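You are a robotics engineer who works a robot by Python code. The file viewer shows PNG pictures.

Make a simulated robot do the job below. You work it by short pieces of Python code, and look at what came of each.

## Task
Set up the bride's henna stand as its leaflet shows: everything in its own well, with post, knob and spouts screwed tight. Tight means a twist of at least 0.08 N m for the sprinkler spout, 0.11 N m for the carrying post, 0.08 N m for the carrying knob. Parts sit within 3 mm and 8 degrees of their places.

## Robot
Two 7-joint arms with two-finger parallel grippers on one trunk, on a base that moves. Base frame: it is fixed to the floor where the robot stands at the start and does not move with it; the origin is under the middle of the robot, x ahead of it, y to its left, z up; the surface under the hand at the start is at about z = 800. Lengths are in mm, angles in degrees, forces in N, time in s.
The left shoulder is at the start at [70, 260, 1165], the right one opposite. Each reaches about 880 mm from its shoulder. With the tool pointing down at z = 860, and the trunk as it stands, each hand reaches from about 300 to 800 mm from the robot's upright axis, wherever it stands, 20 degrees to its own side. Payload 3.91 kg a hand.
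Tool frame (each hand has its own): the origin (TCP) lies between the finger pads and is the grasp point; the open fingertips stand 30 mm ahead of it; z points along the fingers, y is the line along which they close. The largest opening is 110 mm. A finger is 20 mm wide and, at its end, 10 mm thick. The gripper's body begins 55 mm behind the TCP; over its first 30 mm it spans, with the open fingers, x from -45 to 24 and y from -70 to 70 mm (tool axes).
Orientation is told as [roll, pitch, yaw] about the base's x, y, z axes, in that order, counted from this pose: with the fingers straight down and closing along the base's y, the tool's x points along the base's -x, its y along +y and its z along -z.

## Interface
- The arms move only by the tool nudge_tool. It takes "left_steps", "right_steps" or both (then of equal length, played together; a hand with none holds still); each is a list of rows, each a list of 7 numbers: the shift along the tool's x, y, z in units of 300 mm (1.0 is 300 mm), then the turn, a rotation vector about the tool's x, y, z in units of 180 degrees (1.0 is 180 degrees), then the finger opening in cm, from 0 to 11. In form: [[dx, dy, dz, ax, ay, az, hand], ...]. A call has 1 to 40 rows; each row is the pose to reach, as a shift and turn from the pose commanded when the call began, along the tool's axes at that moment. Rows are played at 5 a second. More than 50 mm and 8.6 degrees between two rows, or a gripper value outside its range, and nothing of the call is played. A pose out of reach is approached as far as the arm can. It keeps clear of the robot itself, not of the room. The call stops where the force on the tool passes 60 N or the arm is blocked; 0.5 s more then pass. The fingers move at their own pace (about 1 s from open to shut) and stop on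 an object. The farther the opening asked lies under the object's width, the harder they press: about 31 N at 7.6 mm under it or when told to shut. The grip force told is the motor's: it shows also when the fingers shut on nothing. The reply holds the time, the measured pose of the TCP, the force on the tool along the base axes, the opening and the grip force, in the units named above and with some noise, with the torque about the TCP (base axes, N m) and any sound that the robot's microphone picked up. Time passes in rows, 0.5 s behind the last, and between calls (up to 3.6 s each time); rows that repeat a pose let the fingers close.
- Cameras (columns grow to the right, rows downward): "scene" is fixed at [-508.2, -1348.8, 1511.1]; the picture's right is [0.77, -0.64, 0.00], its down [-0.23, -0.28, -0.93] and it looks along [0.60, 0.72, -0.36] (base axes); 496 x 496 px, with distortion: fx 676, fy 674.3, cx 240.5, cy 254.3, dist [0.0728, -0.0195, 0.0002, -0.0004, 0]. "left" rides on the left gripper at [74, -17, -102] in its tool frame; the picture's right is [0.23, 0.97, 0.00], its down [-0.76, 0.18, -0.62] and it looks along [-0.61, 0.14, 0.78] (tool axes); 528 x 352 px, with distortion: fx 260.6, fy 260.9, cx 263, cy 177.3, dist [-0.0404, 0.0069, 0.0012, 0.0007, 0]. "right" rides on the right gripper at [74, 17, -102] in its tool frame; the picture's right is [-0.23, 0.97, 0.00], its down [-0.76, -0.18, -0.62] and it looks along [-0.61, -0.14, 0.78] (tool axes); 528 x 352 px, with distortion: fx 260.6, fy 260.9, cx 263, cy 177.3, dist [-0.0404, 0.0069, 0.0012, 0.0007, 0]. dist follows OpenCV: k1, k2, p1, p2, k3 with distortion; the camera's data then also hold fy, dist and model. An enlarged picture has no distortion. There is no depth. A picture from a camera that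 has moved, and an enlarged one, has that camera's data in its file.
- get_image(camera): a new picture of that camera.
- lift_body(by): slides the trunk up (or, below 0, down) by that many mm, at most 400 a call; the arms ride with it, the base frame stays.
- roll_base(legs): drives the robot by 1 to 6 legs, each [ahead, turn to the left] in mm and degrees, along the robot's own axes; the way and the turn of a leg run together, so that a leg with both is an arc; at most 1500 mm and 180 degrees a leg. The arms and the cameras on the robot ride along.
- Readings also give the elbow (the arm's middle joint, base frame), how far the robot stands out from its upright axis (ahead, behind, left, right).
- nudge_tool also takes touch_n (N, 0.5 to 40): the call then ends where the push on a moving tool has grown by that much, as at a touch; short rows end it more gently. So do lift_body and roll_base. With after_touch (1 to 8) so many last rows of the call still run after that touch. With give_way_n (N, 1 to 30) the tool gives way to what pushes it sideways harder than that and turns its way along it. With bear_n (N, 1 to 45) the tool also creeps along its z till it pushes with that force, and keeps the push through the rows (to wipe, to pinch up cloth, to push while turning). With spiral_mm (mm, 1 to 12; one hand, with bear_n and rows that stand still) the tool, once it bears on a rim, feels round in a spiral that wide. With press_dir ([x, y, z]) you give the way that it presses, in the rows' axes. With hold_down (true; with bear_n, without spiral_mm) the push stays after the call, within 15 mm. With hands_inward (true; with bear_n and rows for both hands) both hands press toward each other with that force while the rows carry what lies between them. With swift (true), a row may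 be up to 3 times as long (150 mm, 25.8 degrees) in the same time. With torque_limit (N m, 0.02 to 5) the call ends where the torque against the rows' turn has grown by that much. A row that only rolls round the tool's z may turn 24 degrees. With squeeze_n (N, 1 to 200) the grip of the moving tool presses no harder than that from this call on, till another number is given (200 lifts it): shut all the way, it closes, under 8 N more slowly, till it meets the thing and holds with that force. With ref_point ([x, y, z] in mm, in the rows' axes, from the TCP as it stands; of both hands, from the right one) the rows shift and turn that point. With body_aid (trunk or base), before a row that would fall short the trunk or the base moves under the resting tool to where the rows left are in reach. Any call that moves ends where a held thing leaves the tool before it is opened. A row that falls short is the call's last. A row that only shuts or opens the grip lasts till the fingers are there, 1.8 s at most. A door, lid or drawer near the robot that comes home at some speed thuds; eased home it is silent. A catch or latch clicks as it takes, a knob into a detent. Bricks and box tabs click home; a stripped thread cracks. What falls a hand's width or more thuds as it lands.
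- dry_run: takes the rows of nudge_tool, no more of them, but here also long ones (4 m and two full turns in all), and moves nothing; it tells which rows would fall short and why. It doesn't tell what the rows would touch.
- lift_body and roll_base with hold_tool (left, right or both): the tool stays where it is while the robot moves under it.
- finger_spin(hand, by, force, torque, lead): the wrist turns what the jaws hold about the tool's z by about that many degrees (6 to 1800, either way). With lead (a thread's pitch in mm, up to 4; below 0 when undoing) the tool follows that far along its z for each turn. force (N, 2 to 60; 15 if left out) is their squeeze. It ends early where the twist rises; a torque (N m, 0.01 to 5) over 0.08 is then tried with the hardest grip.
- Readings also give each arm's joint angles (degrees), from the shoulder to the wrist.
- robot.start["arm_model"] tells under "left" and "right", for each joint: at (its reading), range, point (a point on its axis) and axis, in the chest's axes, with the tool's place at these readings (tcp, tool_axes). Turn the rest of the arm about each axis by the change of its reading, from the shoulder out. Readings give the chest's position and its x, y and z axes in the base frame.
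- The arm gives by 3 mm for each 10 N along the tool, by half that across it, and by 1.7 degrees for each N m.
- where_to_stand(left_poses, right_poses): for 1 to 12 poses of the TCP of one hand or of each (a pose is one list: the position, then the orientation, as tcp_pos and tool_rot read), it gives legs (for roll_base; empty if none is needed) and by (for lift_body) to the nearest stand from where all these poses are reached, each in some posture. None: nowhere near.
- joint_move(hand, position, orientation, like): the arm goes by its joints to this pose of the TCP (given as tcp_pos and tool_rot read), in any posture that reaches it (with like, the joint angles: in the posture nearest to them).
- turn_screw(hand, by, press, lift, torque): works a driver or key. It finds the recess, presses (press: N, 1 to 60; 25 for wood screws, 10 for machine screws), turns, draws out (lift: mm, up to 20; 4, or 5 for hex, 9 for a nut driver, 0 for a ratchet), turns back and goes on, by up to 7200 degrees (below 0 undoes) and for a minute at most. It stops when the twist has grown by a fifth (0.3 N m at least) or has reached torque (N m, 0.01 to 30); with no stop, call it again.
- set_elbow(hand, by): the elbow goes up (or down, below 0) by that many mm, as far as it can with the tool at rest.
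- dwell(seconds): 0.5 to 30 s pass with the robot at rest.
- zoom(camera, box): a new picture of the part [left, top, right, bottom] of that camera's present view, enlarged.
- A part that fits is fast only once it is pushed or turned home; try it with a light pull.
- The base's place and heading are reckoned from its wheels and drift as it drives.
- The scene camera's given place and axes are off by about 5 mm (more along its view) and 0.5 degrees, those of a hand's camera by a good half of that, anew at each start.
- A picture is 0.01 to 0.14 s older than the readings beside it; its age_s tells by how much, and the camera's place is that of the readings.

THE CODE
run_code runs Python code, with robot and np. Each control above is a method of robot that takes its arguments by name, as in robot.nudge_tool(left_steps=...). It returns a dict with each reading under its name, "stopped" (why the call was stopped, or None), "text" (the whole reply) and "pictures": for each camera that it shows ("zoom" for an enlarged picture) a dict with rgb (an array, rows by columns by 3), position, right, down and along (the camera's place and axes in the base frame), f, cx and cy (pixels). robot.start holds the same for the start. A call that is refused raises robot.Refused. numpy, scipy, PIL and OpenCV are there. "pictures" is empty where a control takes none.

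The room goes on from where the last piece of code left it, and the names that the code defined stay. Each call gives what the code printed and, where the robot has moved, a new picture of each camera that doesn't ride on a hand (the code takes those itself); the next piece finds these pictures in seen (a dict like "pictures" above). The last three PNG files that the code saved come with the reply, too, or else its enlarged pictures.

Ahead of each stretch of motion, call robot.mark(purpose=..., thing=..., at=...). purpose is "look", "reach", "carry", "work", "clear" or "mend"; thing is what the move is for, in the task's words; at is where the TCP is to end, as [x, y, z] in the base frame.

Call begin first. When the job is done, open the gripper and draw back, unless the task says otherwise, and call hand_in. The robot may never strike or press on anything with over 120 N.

Request:
begin()

```text
The code runs in /workdir/runs/start0.
t: 0.0
left_tcp_pos: [314.8, 38.2, 1123.9]
left_tool_rot: [0.0, 0.0, 0.1]
left_wrist_force: [-0.5, 0.0, 0.7]
left_moment: [0.0, -0.02, -0.05]
left_grip_width: 109.9
left_grip_force: 0.1
left_joint angles: [122.8, 6.8, -73.8, 127.0, -83.7, 37.4, -142.8]
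left_elbow: [385.0, 275.5, 1377.9]
right_tcp_pos: [379.5, -366.5, 1146.2]
right_tool_rot: [0.0, 0.0, 0.0]
right_wrist_force: [-0.7, 0.7, -0.4]
right_moment: [-0.03, 0.03, -0.03]
right_grip_width: 110.0
right_grip_force: 0.0
right_joint angles: [-10.7, 142.3, 24.9, 126.0, -58.1, 42.8, 156.0]
right_elbow: [154.3, -479.3, 1462.5]
trunk travel left (down, up): [-675.0, 265.0]
robot x, y, heading: [1.9, 1.4, 0.0]
stands out: [468.0, 284.0, 353.0, 561.0]
chest position: [-0.1, 0.4, 1165.8]
chest axes: [[1.0, 0.0, -0.0001], [0.0, 1.0, 0.0001], [0.0001, -0.0001, 1.0]]
at 0 s; pictures: scene
```

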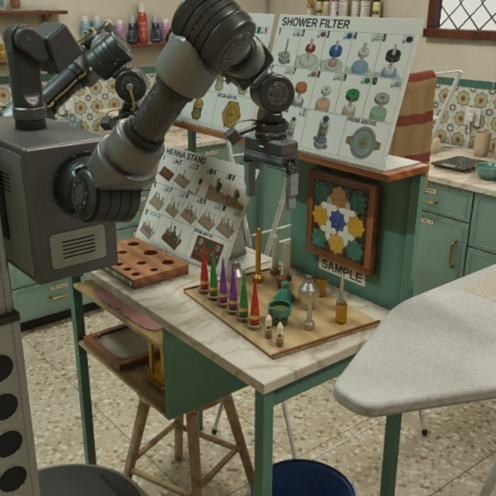

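```python
from PIL import Image
import json
def save(p,name,scale=1):
    im=Image.fromarray(p['rgb'])
    if scale!=1: im=im.resize((int(im.width*scale),int(im.height*scale)),Image.LANCZOS)
    im.save(name)
def info(p): return {k:(np.round(v,3).tolist() if k!='rgb' and not isinstance(v,(str,dict)) and v is not None else (v if k!='rgb' else v.shape)) for k,v in p.items()}
print(robot.start.keys())
print(robot.start['arm_model'])
L=robot.get_image(camera='left'); R=robot.get_image(camera='right')
print(L['text'])
L=L['pictures']['left'];R=R['pictures']['right']
print(info(L));print(info(R))
save(L,'l.png',2);save(R,'r.png',2)
z=robot.zoom(camera='scene',box=[130,140,260,270])
print(z['text']); print(info(z['pictures']['zoom']))
save(z['pictures']['zoom'],'z.png')
```

```text
dict_keys(['stopped', 'text', 't', 'left_tcp_pos', 'left_tool_rot', 'left_wrist_force', 'left_moment', 'left_grip_width', 'left_grip_force', 'left_joint angles', 'left_elbow', 'right_tcp_pos', 'right_tool_rot', 'right_wrist_force', 'right_moment', 'right_grip_width', 'right_grip_force', 'right_joint angles', 'right_elbow', 'trunk travel left (down, up)', 'robot x, y, heading', 'stands out', 'chest position', 'chest axes', 'pictures', 'arm_model'])
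{'left': {'at': [122.8, 6.8, -73.82, 127.04, -83.65, 37.39, -142.76], 'range': [[-66.0, 170.0], [-23.0, 147.0], [-147.0, 147.0], [2.0, 144.0], [-84.0, 84.0], [-115.0, 115.0], [-172.0, 172.0]], 'point': [[69.8, 188.0, 0.1], [69.8, 260.3, 0.0], [164.6, 273.8, 61.1], [383.9, 275.6, 212.8], [276.6, 67.5, 211.2], [314.2, 39.0, 149.7], [314.2, 39.0, 94.7]], 'axis': [[0.0, -1.0, 0.0001], [-0.5418, 0.0001, 0.8405], [-0.8346, -0.1185, -0.538], [0.5481, -0.2767, -0.7893], [-0.6328, 0.4799, -0.6077], [0.6042, 0.7968, 0.0001], [-0.0005, 0.0003, 1.0]], 'slides': [False, False, False, False, False, False, False], 'tcp': [314.3, 39.0, -40.3], 'tool_axes': [[-1.0, -0.0011, -0.0005], [-0.0011, 1.0, -0.0003], [0.0005, -0.0003, -1.0]]}, 'right': {'at': [-10.67, 142.28, 24.94, 126.01, -58.13, 42.76, 156.01], 'range': [[-66.0, 170.0], [-23.0, 147.0], [-147.0, 147.0], [2.0, 144.0], [-84.0, 84.0], [-115.0, 115.0], [-172.0, 172.0]], 'point': [[69.8, -187.6, 0.1], [69.8, -260.0, 0.1], [86.5, -329.4, 88.4], [154.4, -481.1, 297.0], [331.4, -344.3, 228.0], [379.5, -365.7, 171.1], [379.5, -365.8, 116.1]], 'axis': [[0.0, -1.0, 0.0001], [-0.9827, 0.0, 0.1851], [0.1464, -0.6117, 0.7774], [-0.3117, 0.7173, 0.6231], [0.6704, -0.2987, 0.6792], [0.4073, 0.9133, -0.0003], [0.0003, -0.0005, -1.0]], 'slides': [False, False, False, False, False, False, False], 'tcp': [379.6, -365.8, -18.9], 'tool_axes': [[-1.0, 0.0008, -0.0003], [0.0008, 1.0, -0.0005], [0.0003, -0.0005, -1.0]]}}
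taken
{'position': [242.0, 22.1, 1227.8], 'right': [-0.23, 0.973, 0.002], 'down': [0.762, 0.179, 0.622], 'along': [0.606, 0.144, -0.783], 'f': 260.6, 'cx': 263.0, 'cy': 177.3, 'fy': 260.9, 'dist': [-0.04, 0.007, 0.001, 0.001, 0.0], 'model': 'radial', 'age_s': 0.049, 'rgb': (352, 528, 3)}
{'position': [305.6, -347.2, 1246.8], 'right': [0.229, 0.973, -0.001], 'down': [0.761, -0.178, 0.623], 'along': [0.607, -0.144, -0.782], 'f': 260.6, 'cx': 263.0, 'cy': 177.3, 'fy': 260.9, 'dist': [-0.04, 0.007, 0.001, 0.001, 0.0], 'model': 'radial', 'age_s': 0.031, 'rgb': (352, 528, 3)}
3.81 times; it has an f, cx and cy of its own
{'position': [-508.2, -1348.8, 1511.1], 'right': [0.77, -0.638, 0.0], 'down': [-0.229, -0.277, -0.933], 'along': [0.595, 0.719, -0.359], 'f': 2577.7, 'cx': 420.9, 'cy': 435.9, 'age_s': 0.105, 'rgb': (496, 496, 3)}
at 0 s; pictures: l.png, r.png, z.png
```

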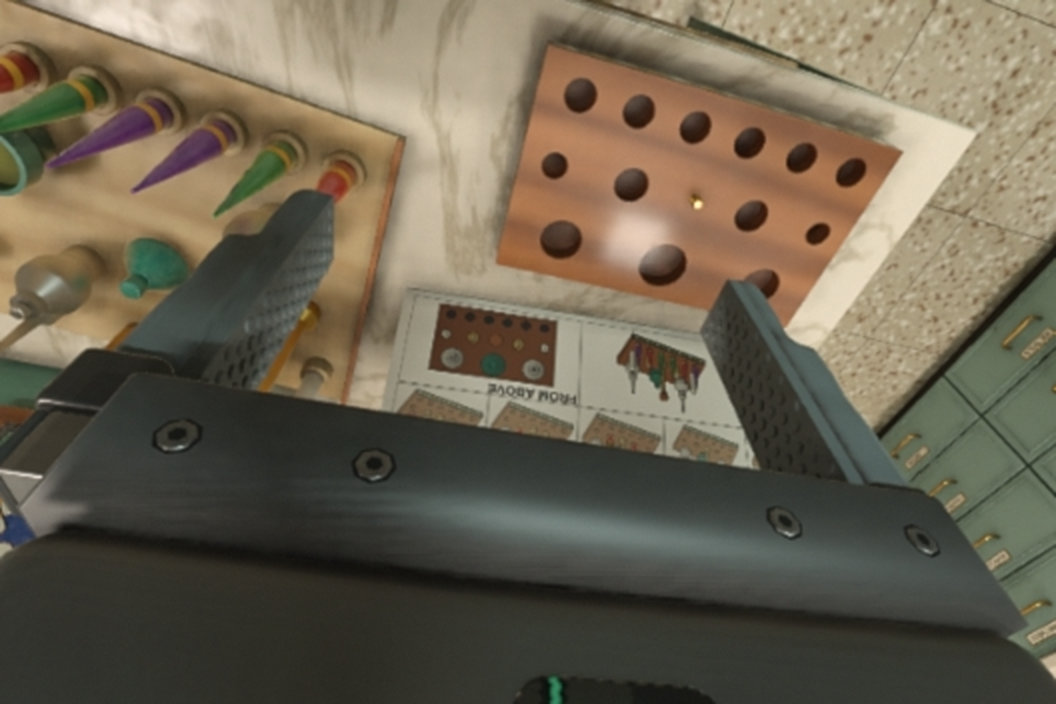

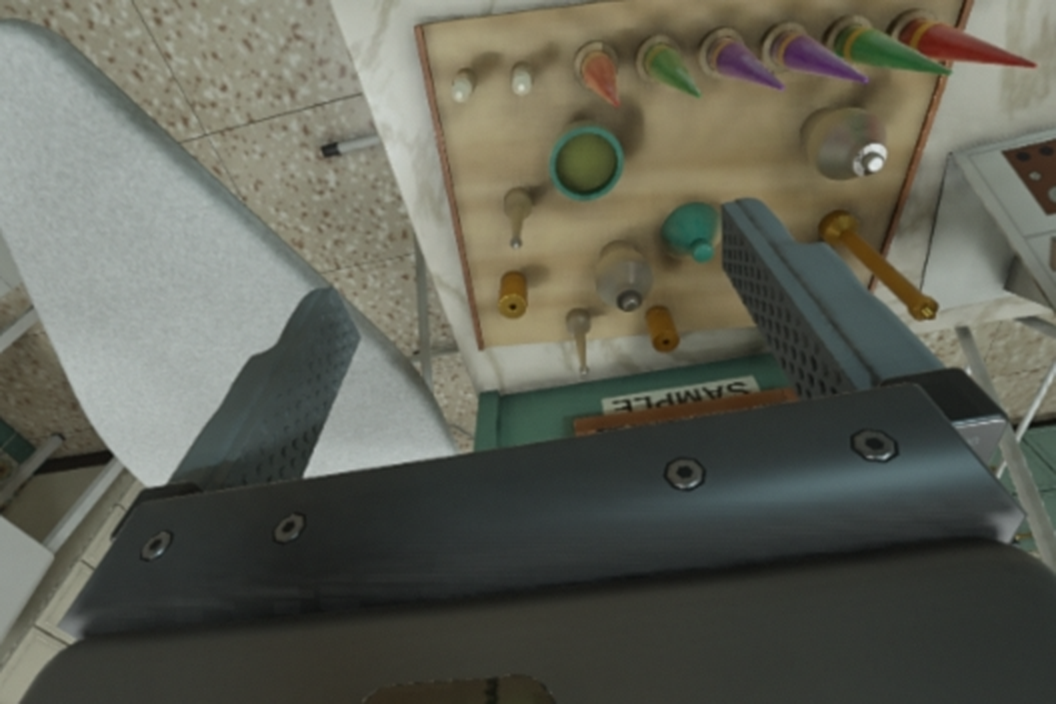

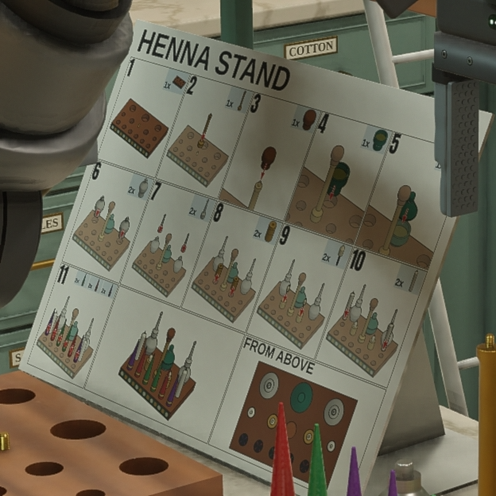

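```python
def zm(cam,box,name,scale=2):
    z=robot.zoom(camera=cam,box=list(box))['pictures']['zoom']
    save(z,name,scale); return z
zm('scene',[152,145,217,210],'z1.png')
zm('scene',[190,160,255,225],'z2.png')
zm('scene',[135,180,200,245],'z3.png')
```

```text
at 0 s; pictures: z1.png, z2.png, z3.png
```

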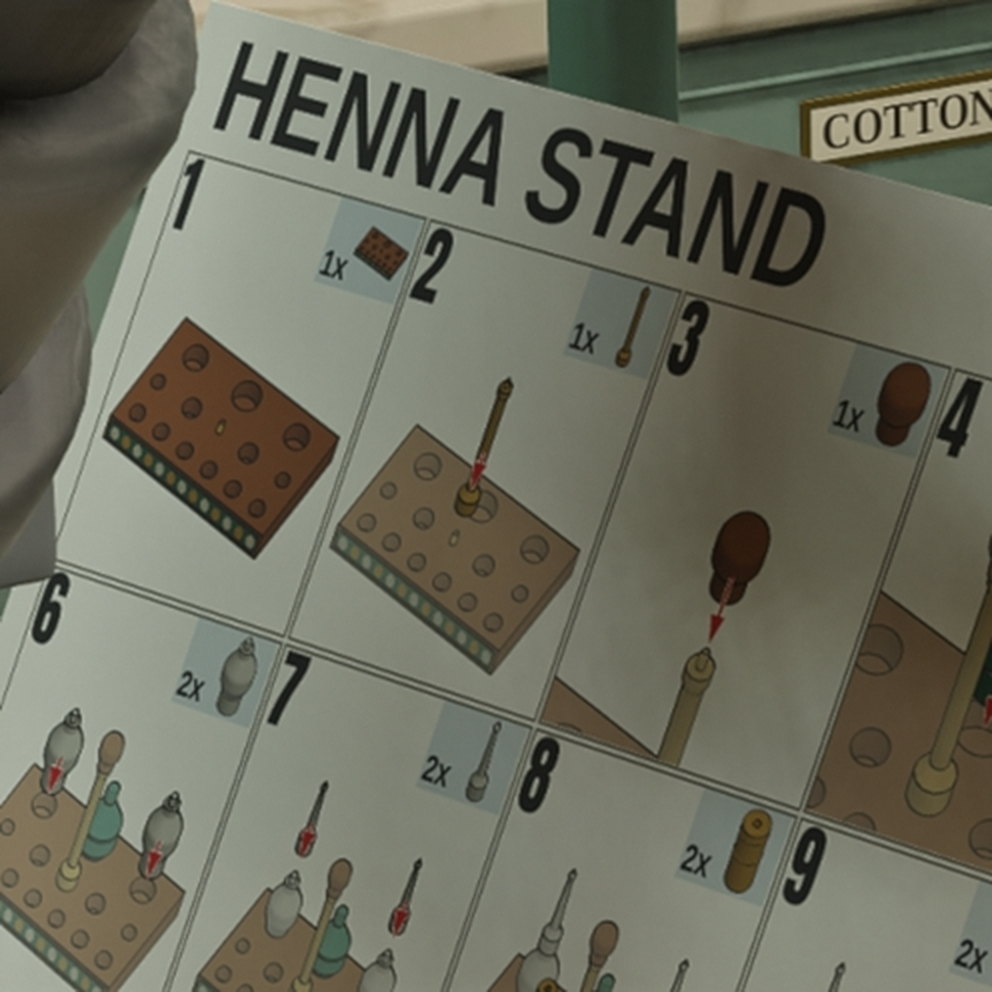

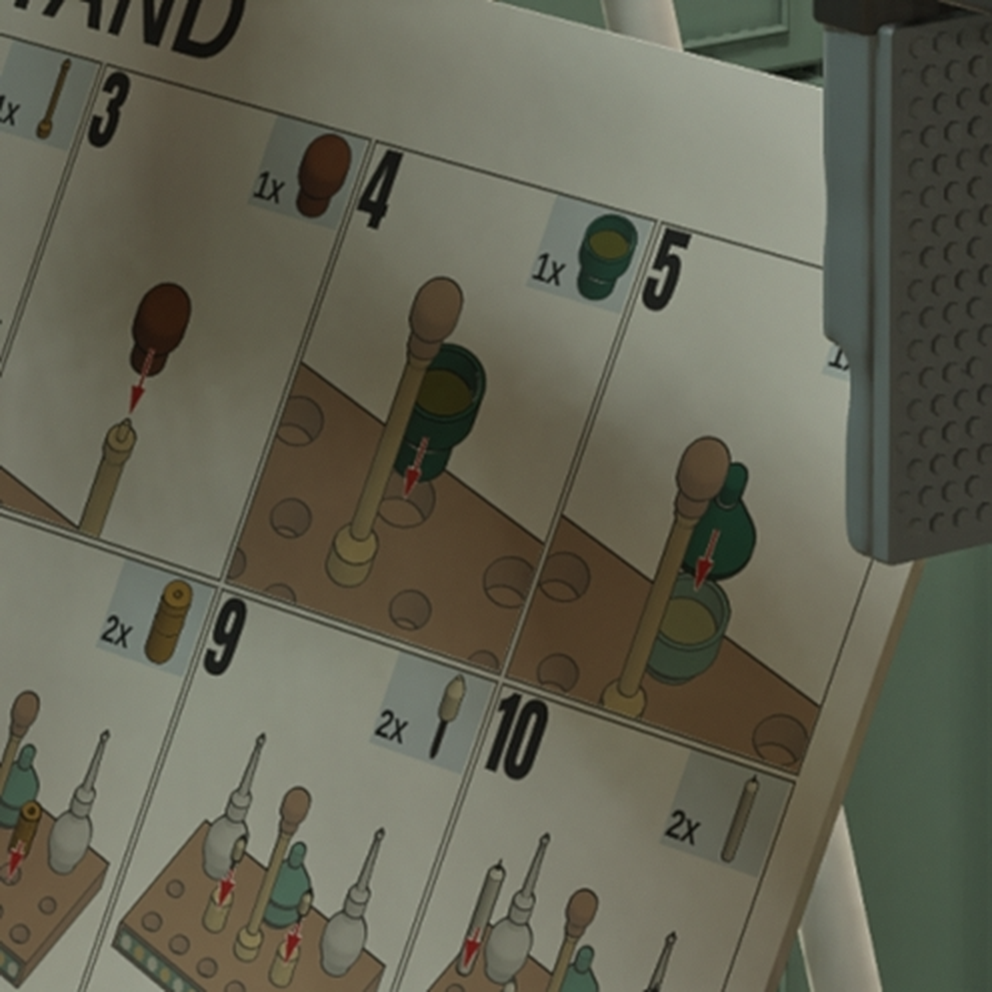

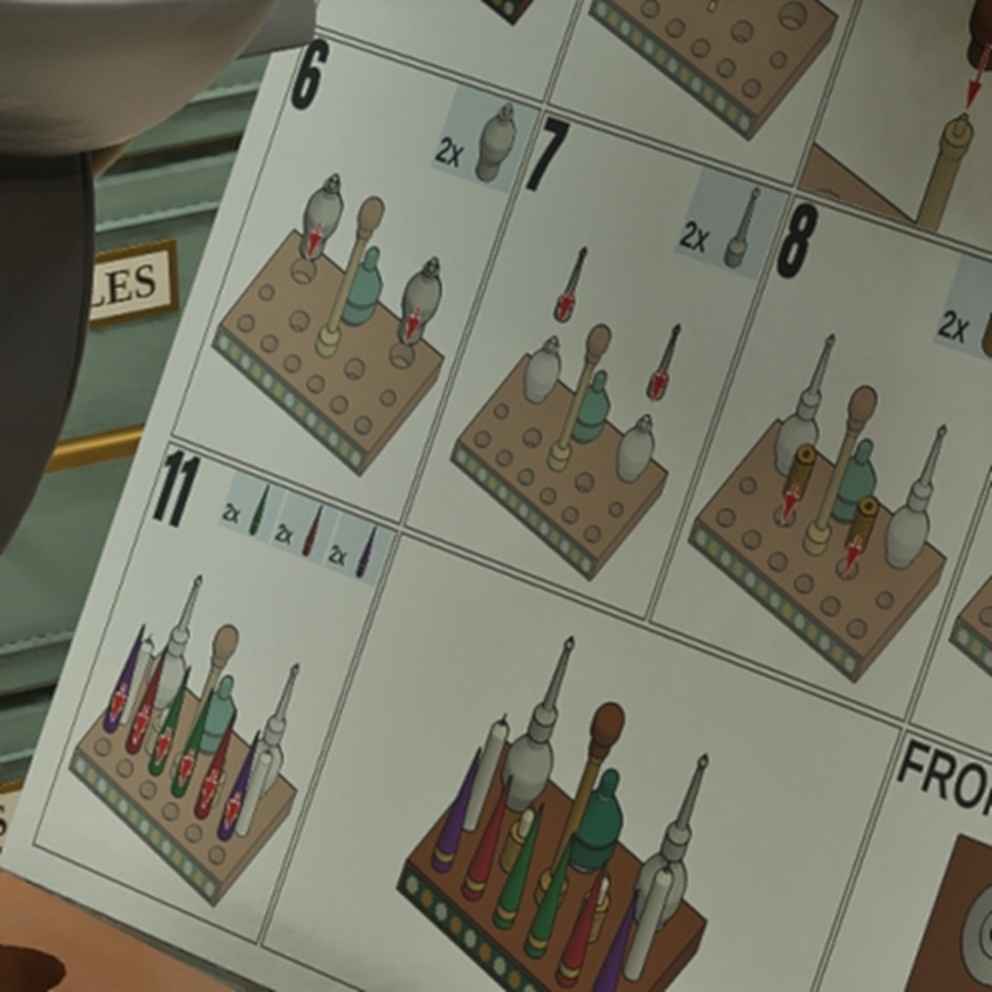

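```python
zm('scene',[175,195,250,270],'z1.png')
zm('scene',[185,215,305,335],'z2.png')
zm('scene',[245,230,375,360],'z3.png')
```

```text
at 0 s; pictures: z1.png, z2.png, z3.png
```

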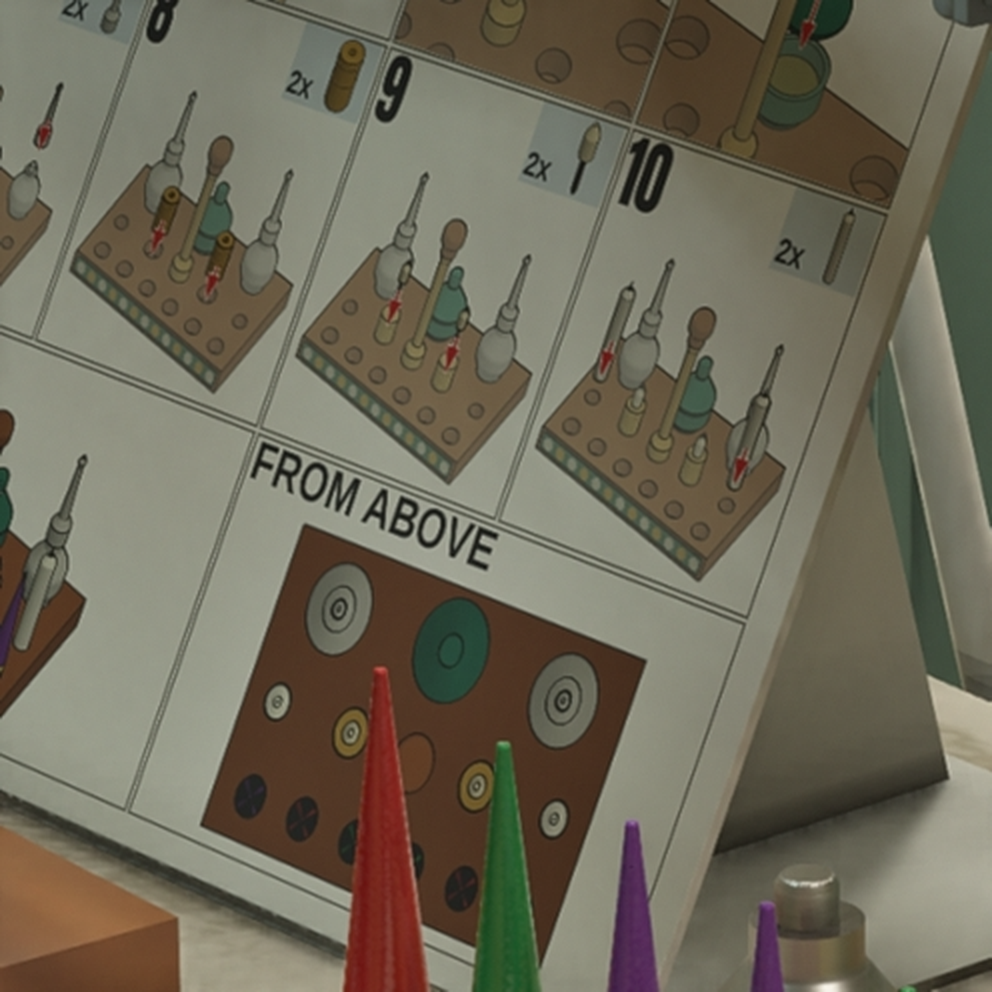

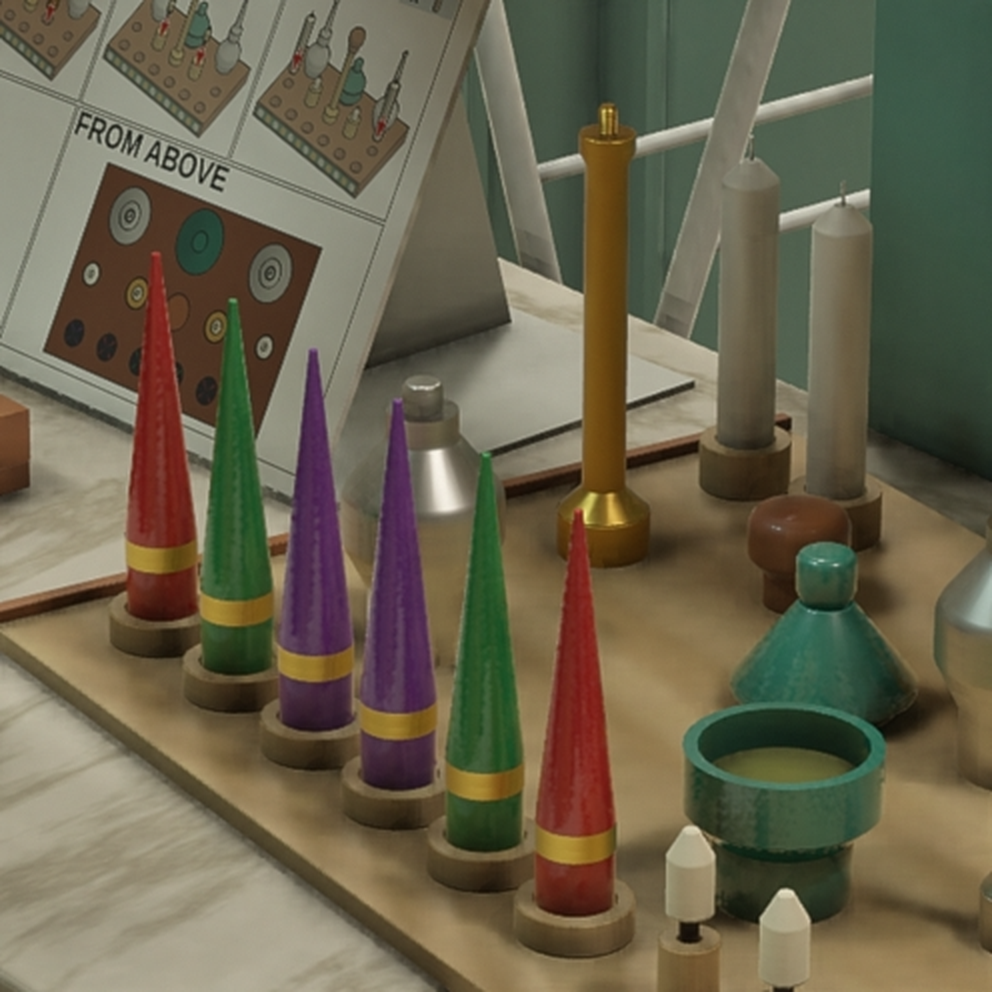

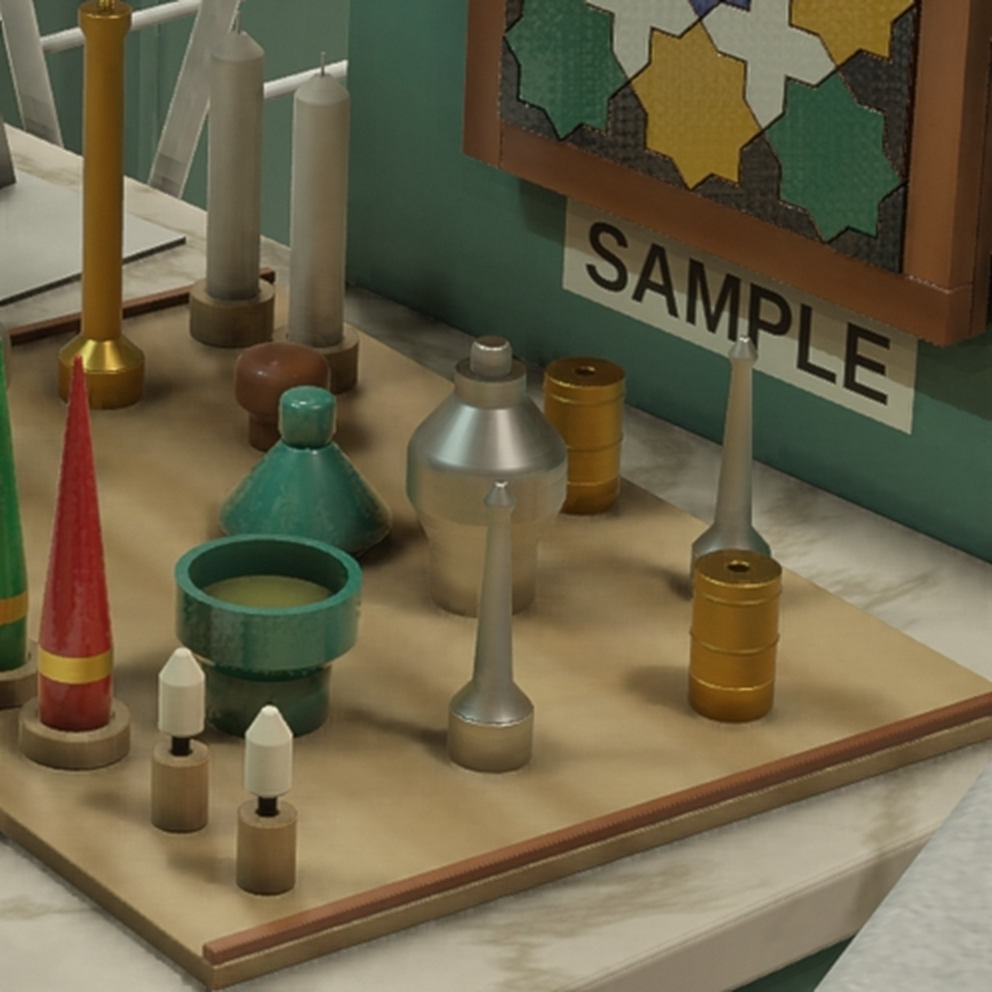

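```python
Z={}
Z['Lst']=zm('left',[240,10,460,175],'z1.png'); print(info(Z['Lst']))
Z['Ra']=zm('right',[200,0,380,190],'z2.png'); print(info(Z['Ra']))
Z['Rb']=zm('right',[340,0,528,190],'z3.png'); print(info(Z['Rb']))
```

```text
{'position': [242.0, 22.1, 1227.8], 'right': [-0.23, 0.973, 0.002], 'down': [0.762, 0.179, 0.622], 'along': [0.606, 0.144, -0.783], 'f': 538.8, 'cx': 77.3, 'cy': 358.8, 'age_s': 0.049, 'rgb': (354, 528, 3)}
{'position': [305.6, -347.2, 1246.8], 'right': [0.229, 0.973, -0.001], 'down': [0.761, -0.178, 0.623], 'along': [0.607, -0.144, -0.782], 'f': 473.8, 'cx': 213.5, 'cy': 330.9, 'age_s': 0.031, 'rgb': (354, 528, 3)}
{'position': [305.6, -347.2, 1246.8], 'right': [0.229, 0.973, -0.001], 'down': [0.761, -0.178, 0.623], 'along': [0.607, -0.144, -0.782], 'f': 463.0, 'cx': 29.4, 'cy': 331.4, 'age_s': 0.031, 'rgb': (354, 528, 3)}
at 0 s; pictures: z1.png, z2.png, z3.png
```

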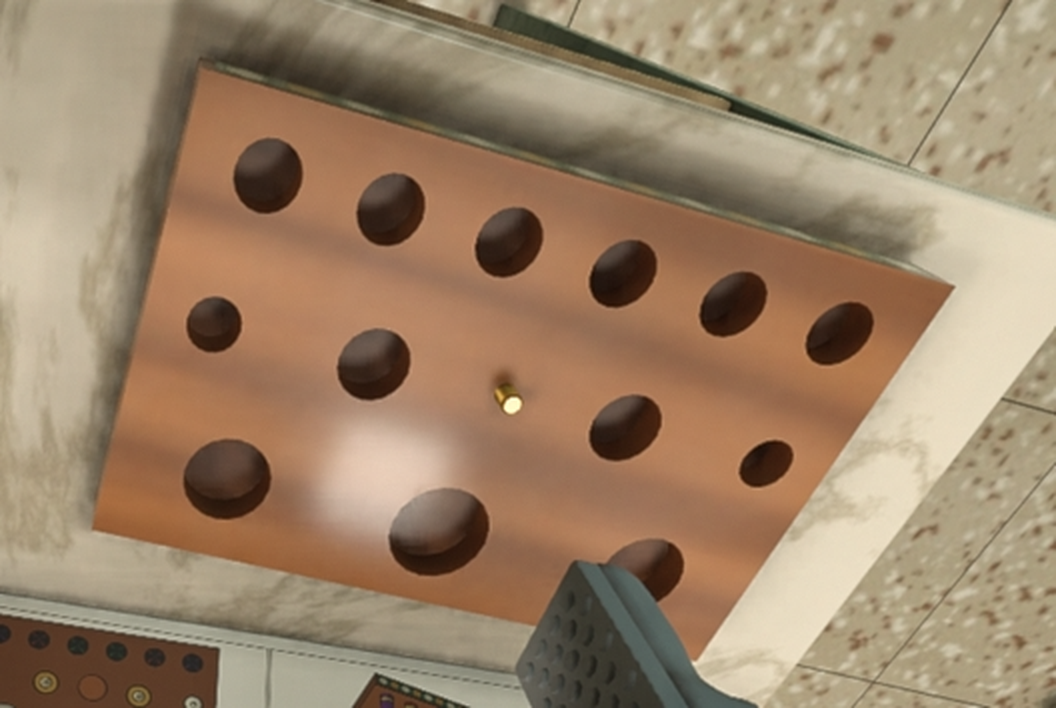

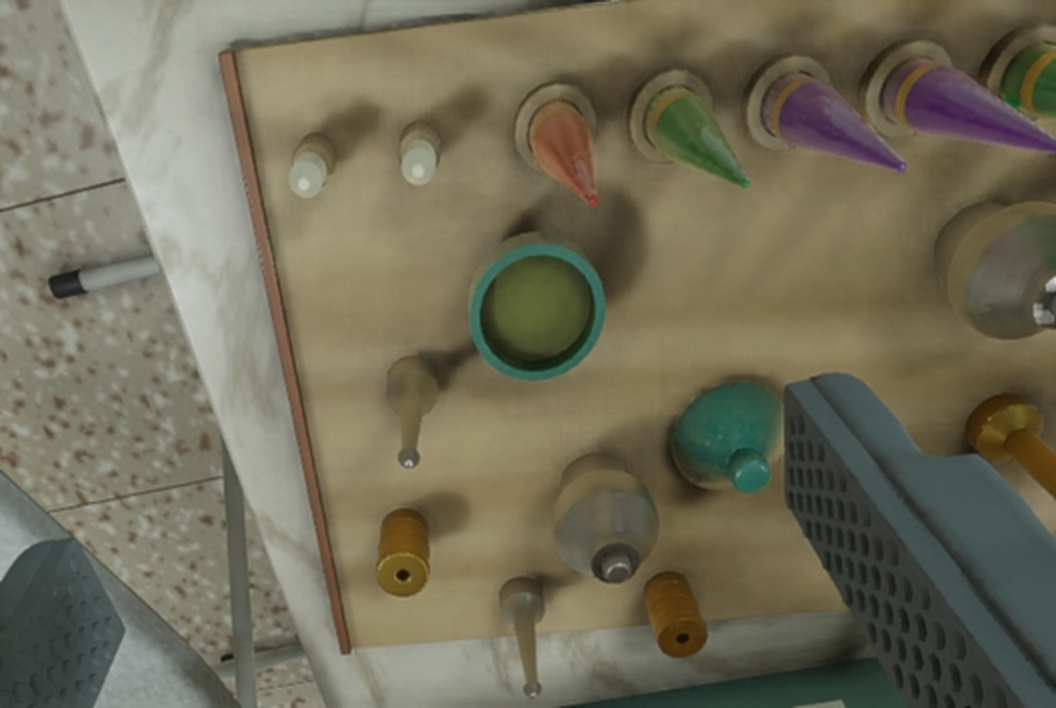

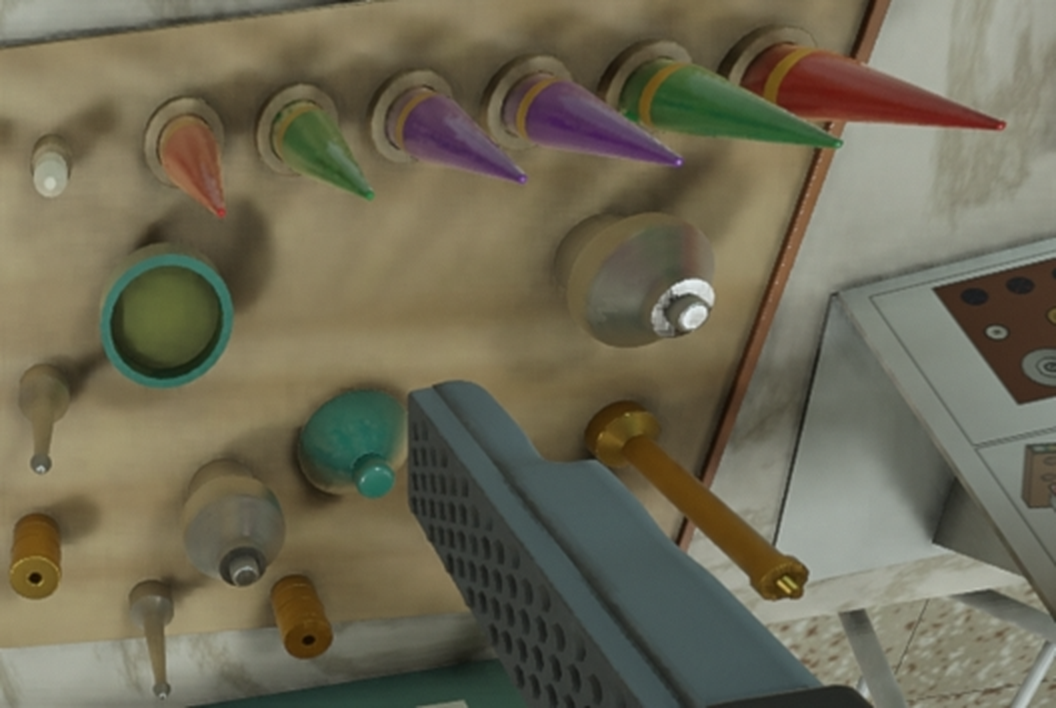

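```python
import cv2, time
from scipy.spatial.transform import Rotation as Rot
from scipy.optimize import least_squares
def camR(p): return np.array([p['right'],p['down'],p['along']],float)
def mosaic(cam,box,mag=6):
    W,H=(496,496) if cam=='scene' else (528,352)
    f0=676 if cam=='scene' else 260.6
    tw,th=W/mag,H/mag
    nx=max(1,int(np.ceil((box[2]-box[0]-tw)/(tw*0.88)))+1); ny=max(1,int(np.ceil((box[3]-box[1]-th)/(th*0.88)))+1)
    xs=np.linspace(box[0],max(box[0],box[2]-tw),nx); ys=np.linspace(box[1],max(box[1],box[3]-th),ny)
    T=[]
    for y in ys:
        for x in xs:
            T.append(robot.zoom(camera=cam,box=[float(x),float(y),float(x+tw),float(y+th)])['pictures']['zoom'])
    F=f0*mag
    x0=min((-t['cx'])/t['f'] for t in T); x1=max((t['rgb'].shape[1]-1-t['cx'])/t['f'] for t in T)
    y0=min((-t['cy'])/t['f'] for t in T); y1=max((t['rgb'].shape[0]-1-t['cy'])/t['f'] for t in T)
    w=int((x1-x0)*F)+1;h=int((y1-y0)*F)+1; cx=-x0*F; cy=-y0*F
    acc=np.zeros((h,w,3),np.float32); ws=np.zeros((h,w),np.float32)
    for t in T:
        s=F/t['f']; M=np.array([[s,0,cx-s*t['cx']],[0,s,cy-s*t['cy']]])
        hh,ww=t['rgb'].shape[:2]
        wt=np.minimum.outer(np.minimum(np.arange(hh),np.arange(hh)[::-1]),np.minimum(np.arange(ww),np.arange(ww)[::-1])).astype(np.float32)**2+1e-3
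        a=cv2.warpAffine(t['rgb'].astype(np.float32),M,(w,h),flags=cv2.INTER_CUBIC,borderMode=cv2.BORDER_REPLICATE); b=cv2.warpAffine(wt,M,(w,h))
        acc+=a*b[...,None]; ws+=b
    img=np.clip(acc/np.maximum(ws,1e-6)[...,None],0,255).astype(np.uint8)
    P=np.mean([t['position'] for t in T],0)
    Rm=Rot.from_matrix([camR(t) for t in T]).mean().as_matrix()
    print(cam,len(T),'tiles',img.shape,'pos sd',np.std([t['position'] for t in T],0).round(2))
    return dict(rgb=img,position=P,right=Rm[0],down=Rm[1],along=Rm[2],f=F,cx=cx,cy=cy,cam=cam)
t0=time.time()
print(Z['Ra']['position'],Z['Ra']['right'],Z['Ra']['f'],Z['Ra']['cx'])
MS=mosaic('scene',[85,195,385,365]);print(time.time()-t0)
save(MS,'ms.png')
```

```text
[ 305.6 -347.2 1246.8] [ 0.2292  0.9734 -0.0013] 473.8 213.5
scene 12 tiles (1020, 1796, 3) pos sd [0. 0. 0.]
10.235405683517456
at 0 s; pictures: ms.png
```

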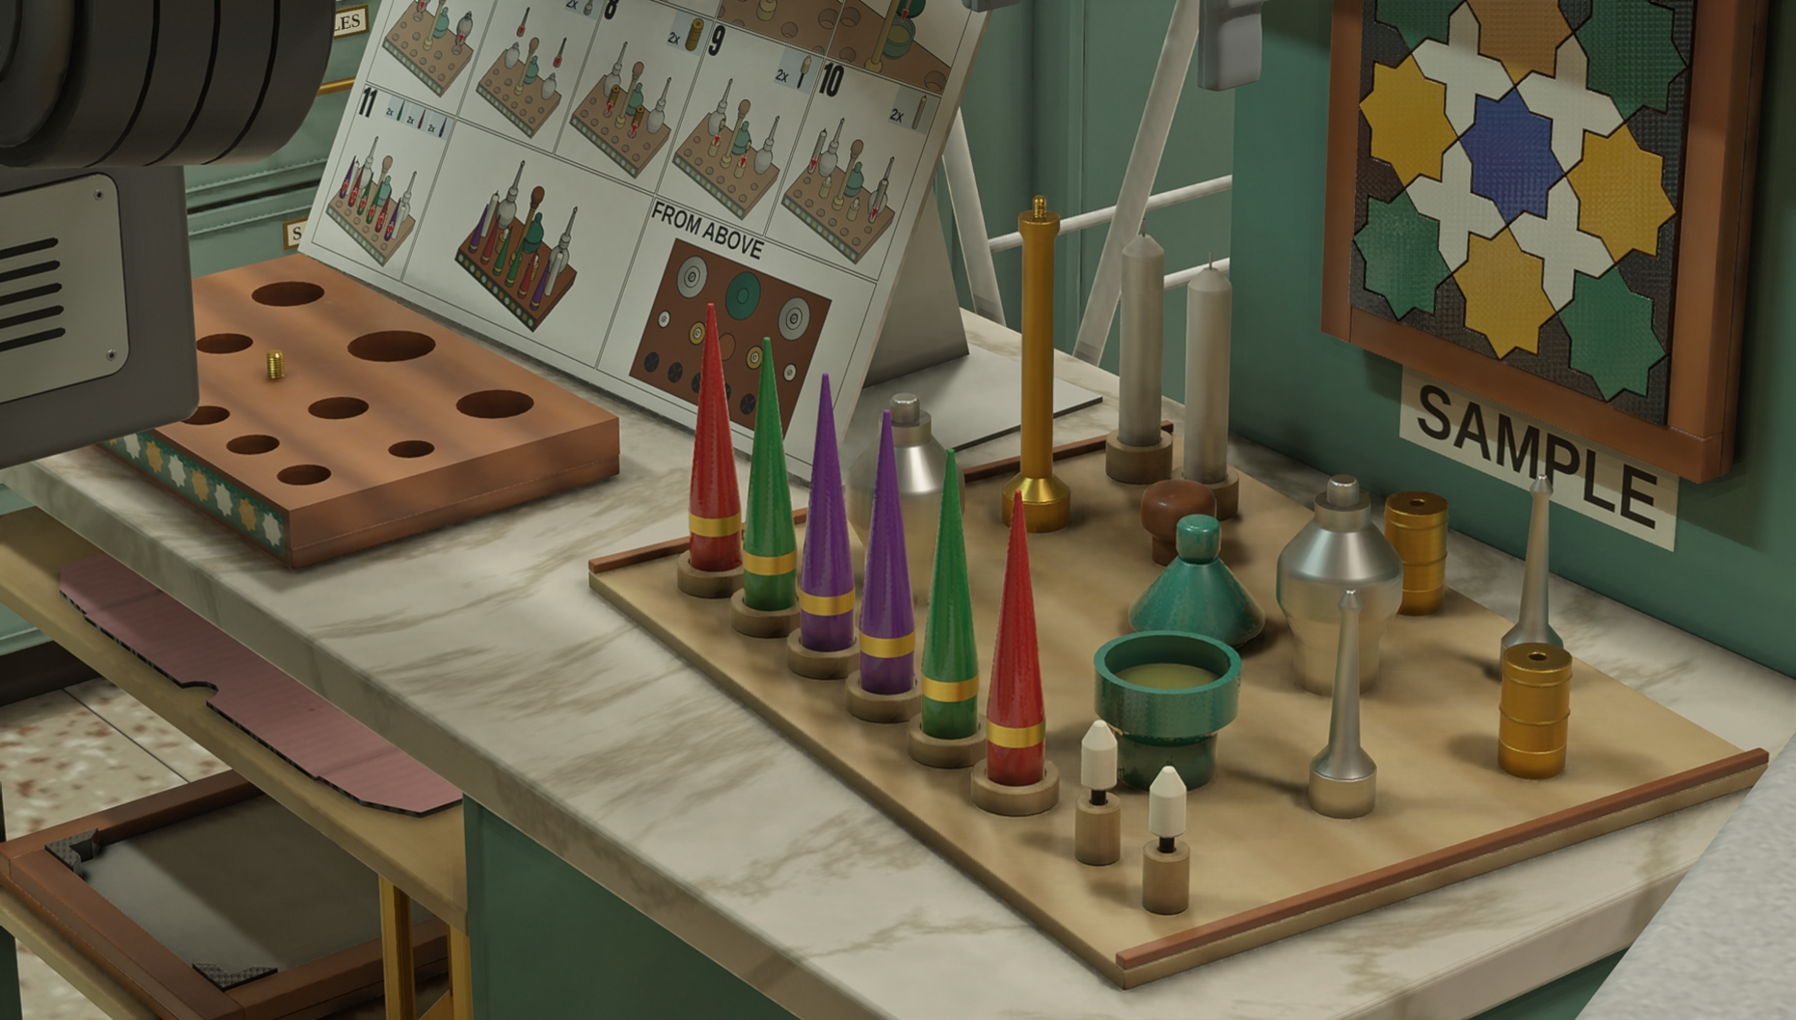

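```python
ML=mosaic('left',[0,0,470,215],4); save(ML,'ml.png')
MR=mosaic('right',[195,0,528,205],5); save(MR,'mr.png')
```

```text
left 12 tiles (911, 1973, 3) pos sd [0. 0. 0.]
right 16 tiles (1082, 1743, 3) pos sd [0. 0. 0.]
at 0 s; pictures: ml.png, mr.png
```

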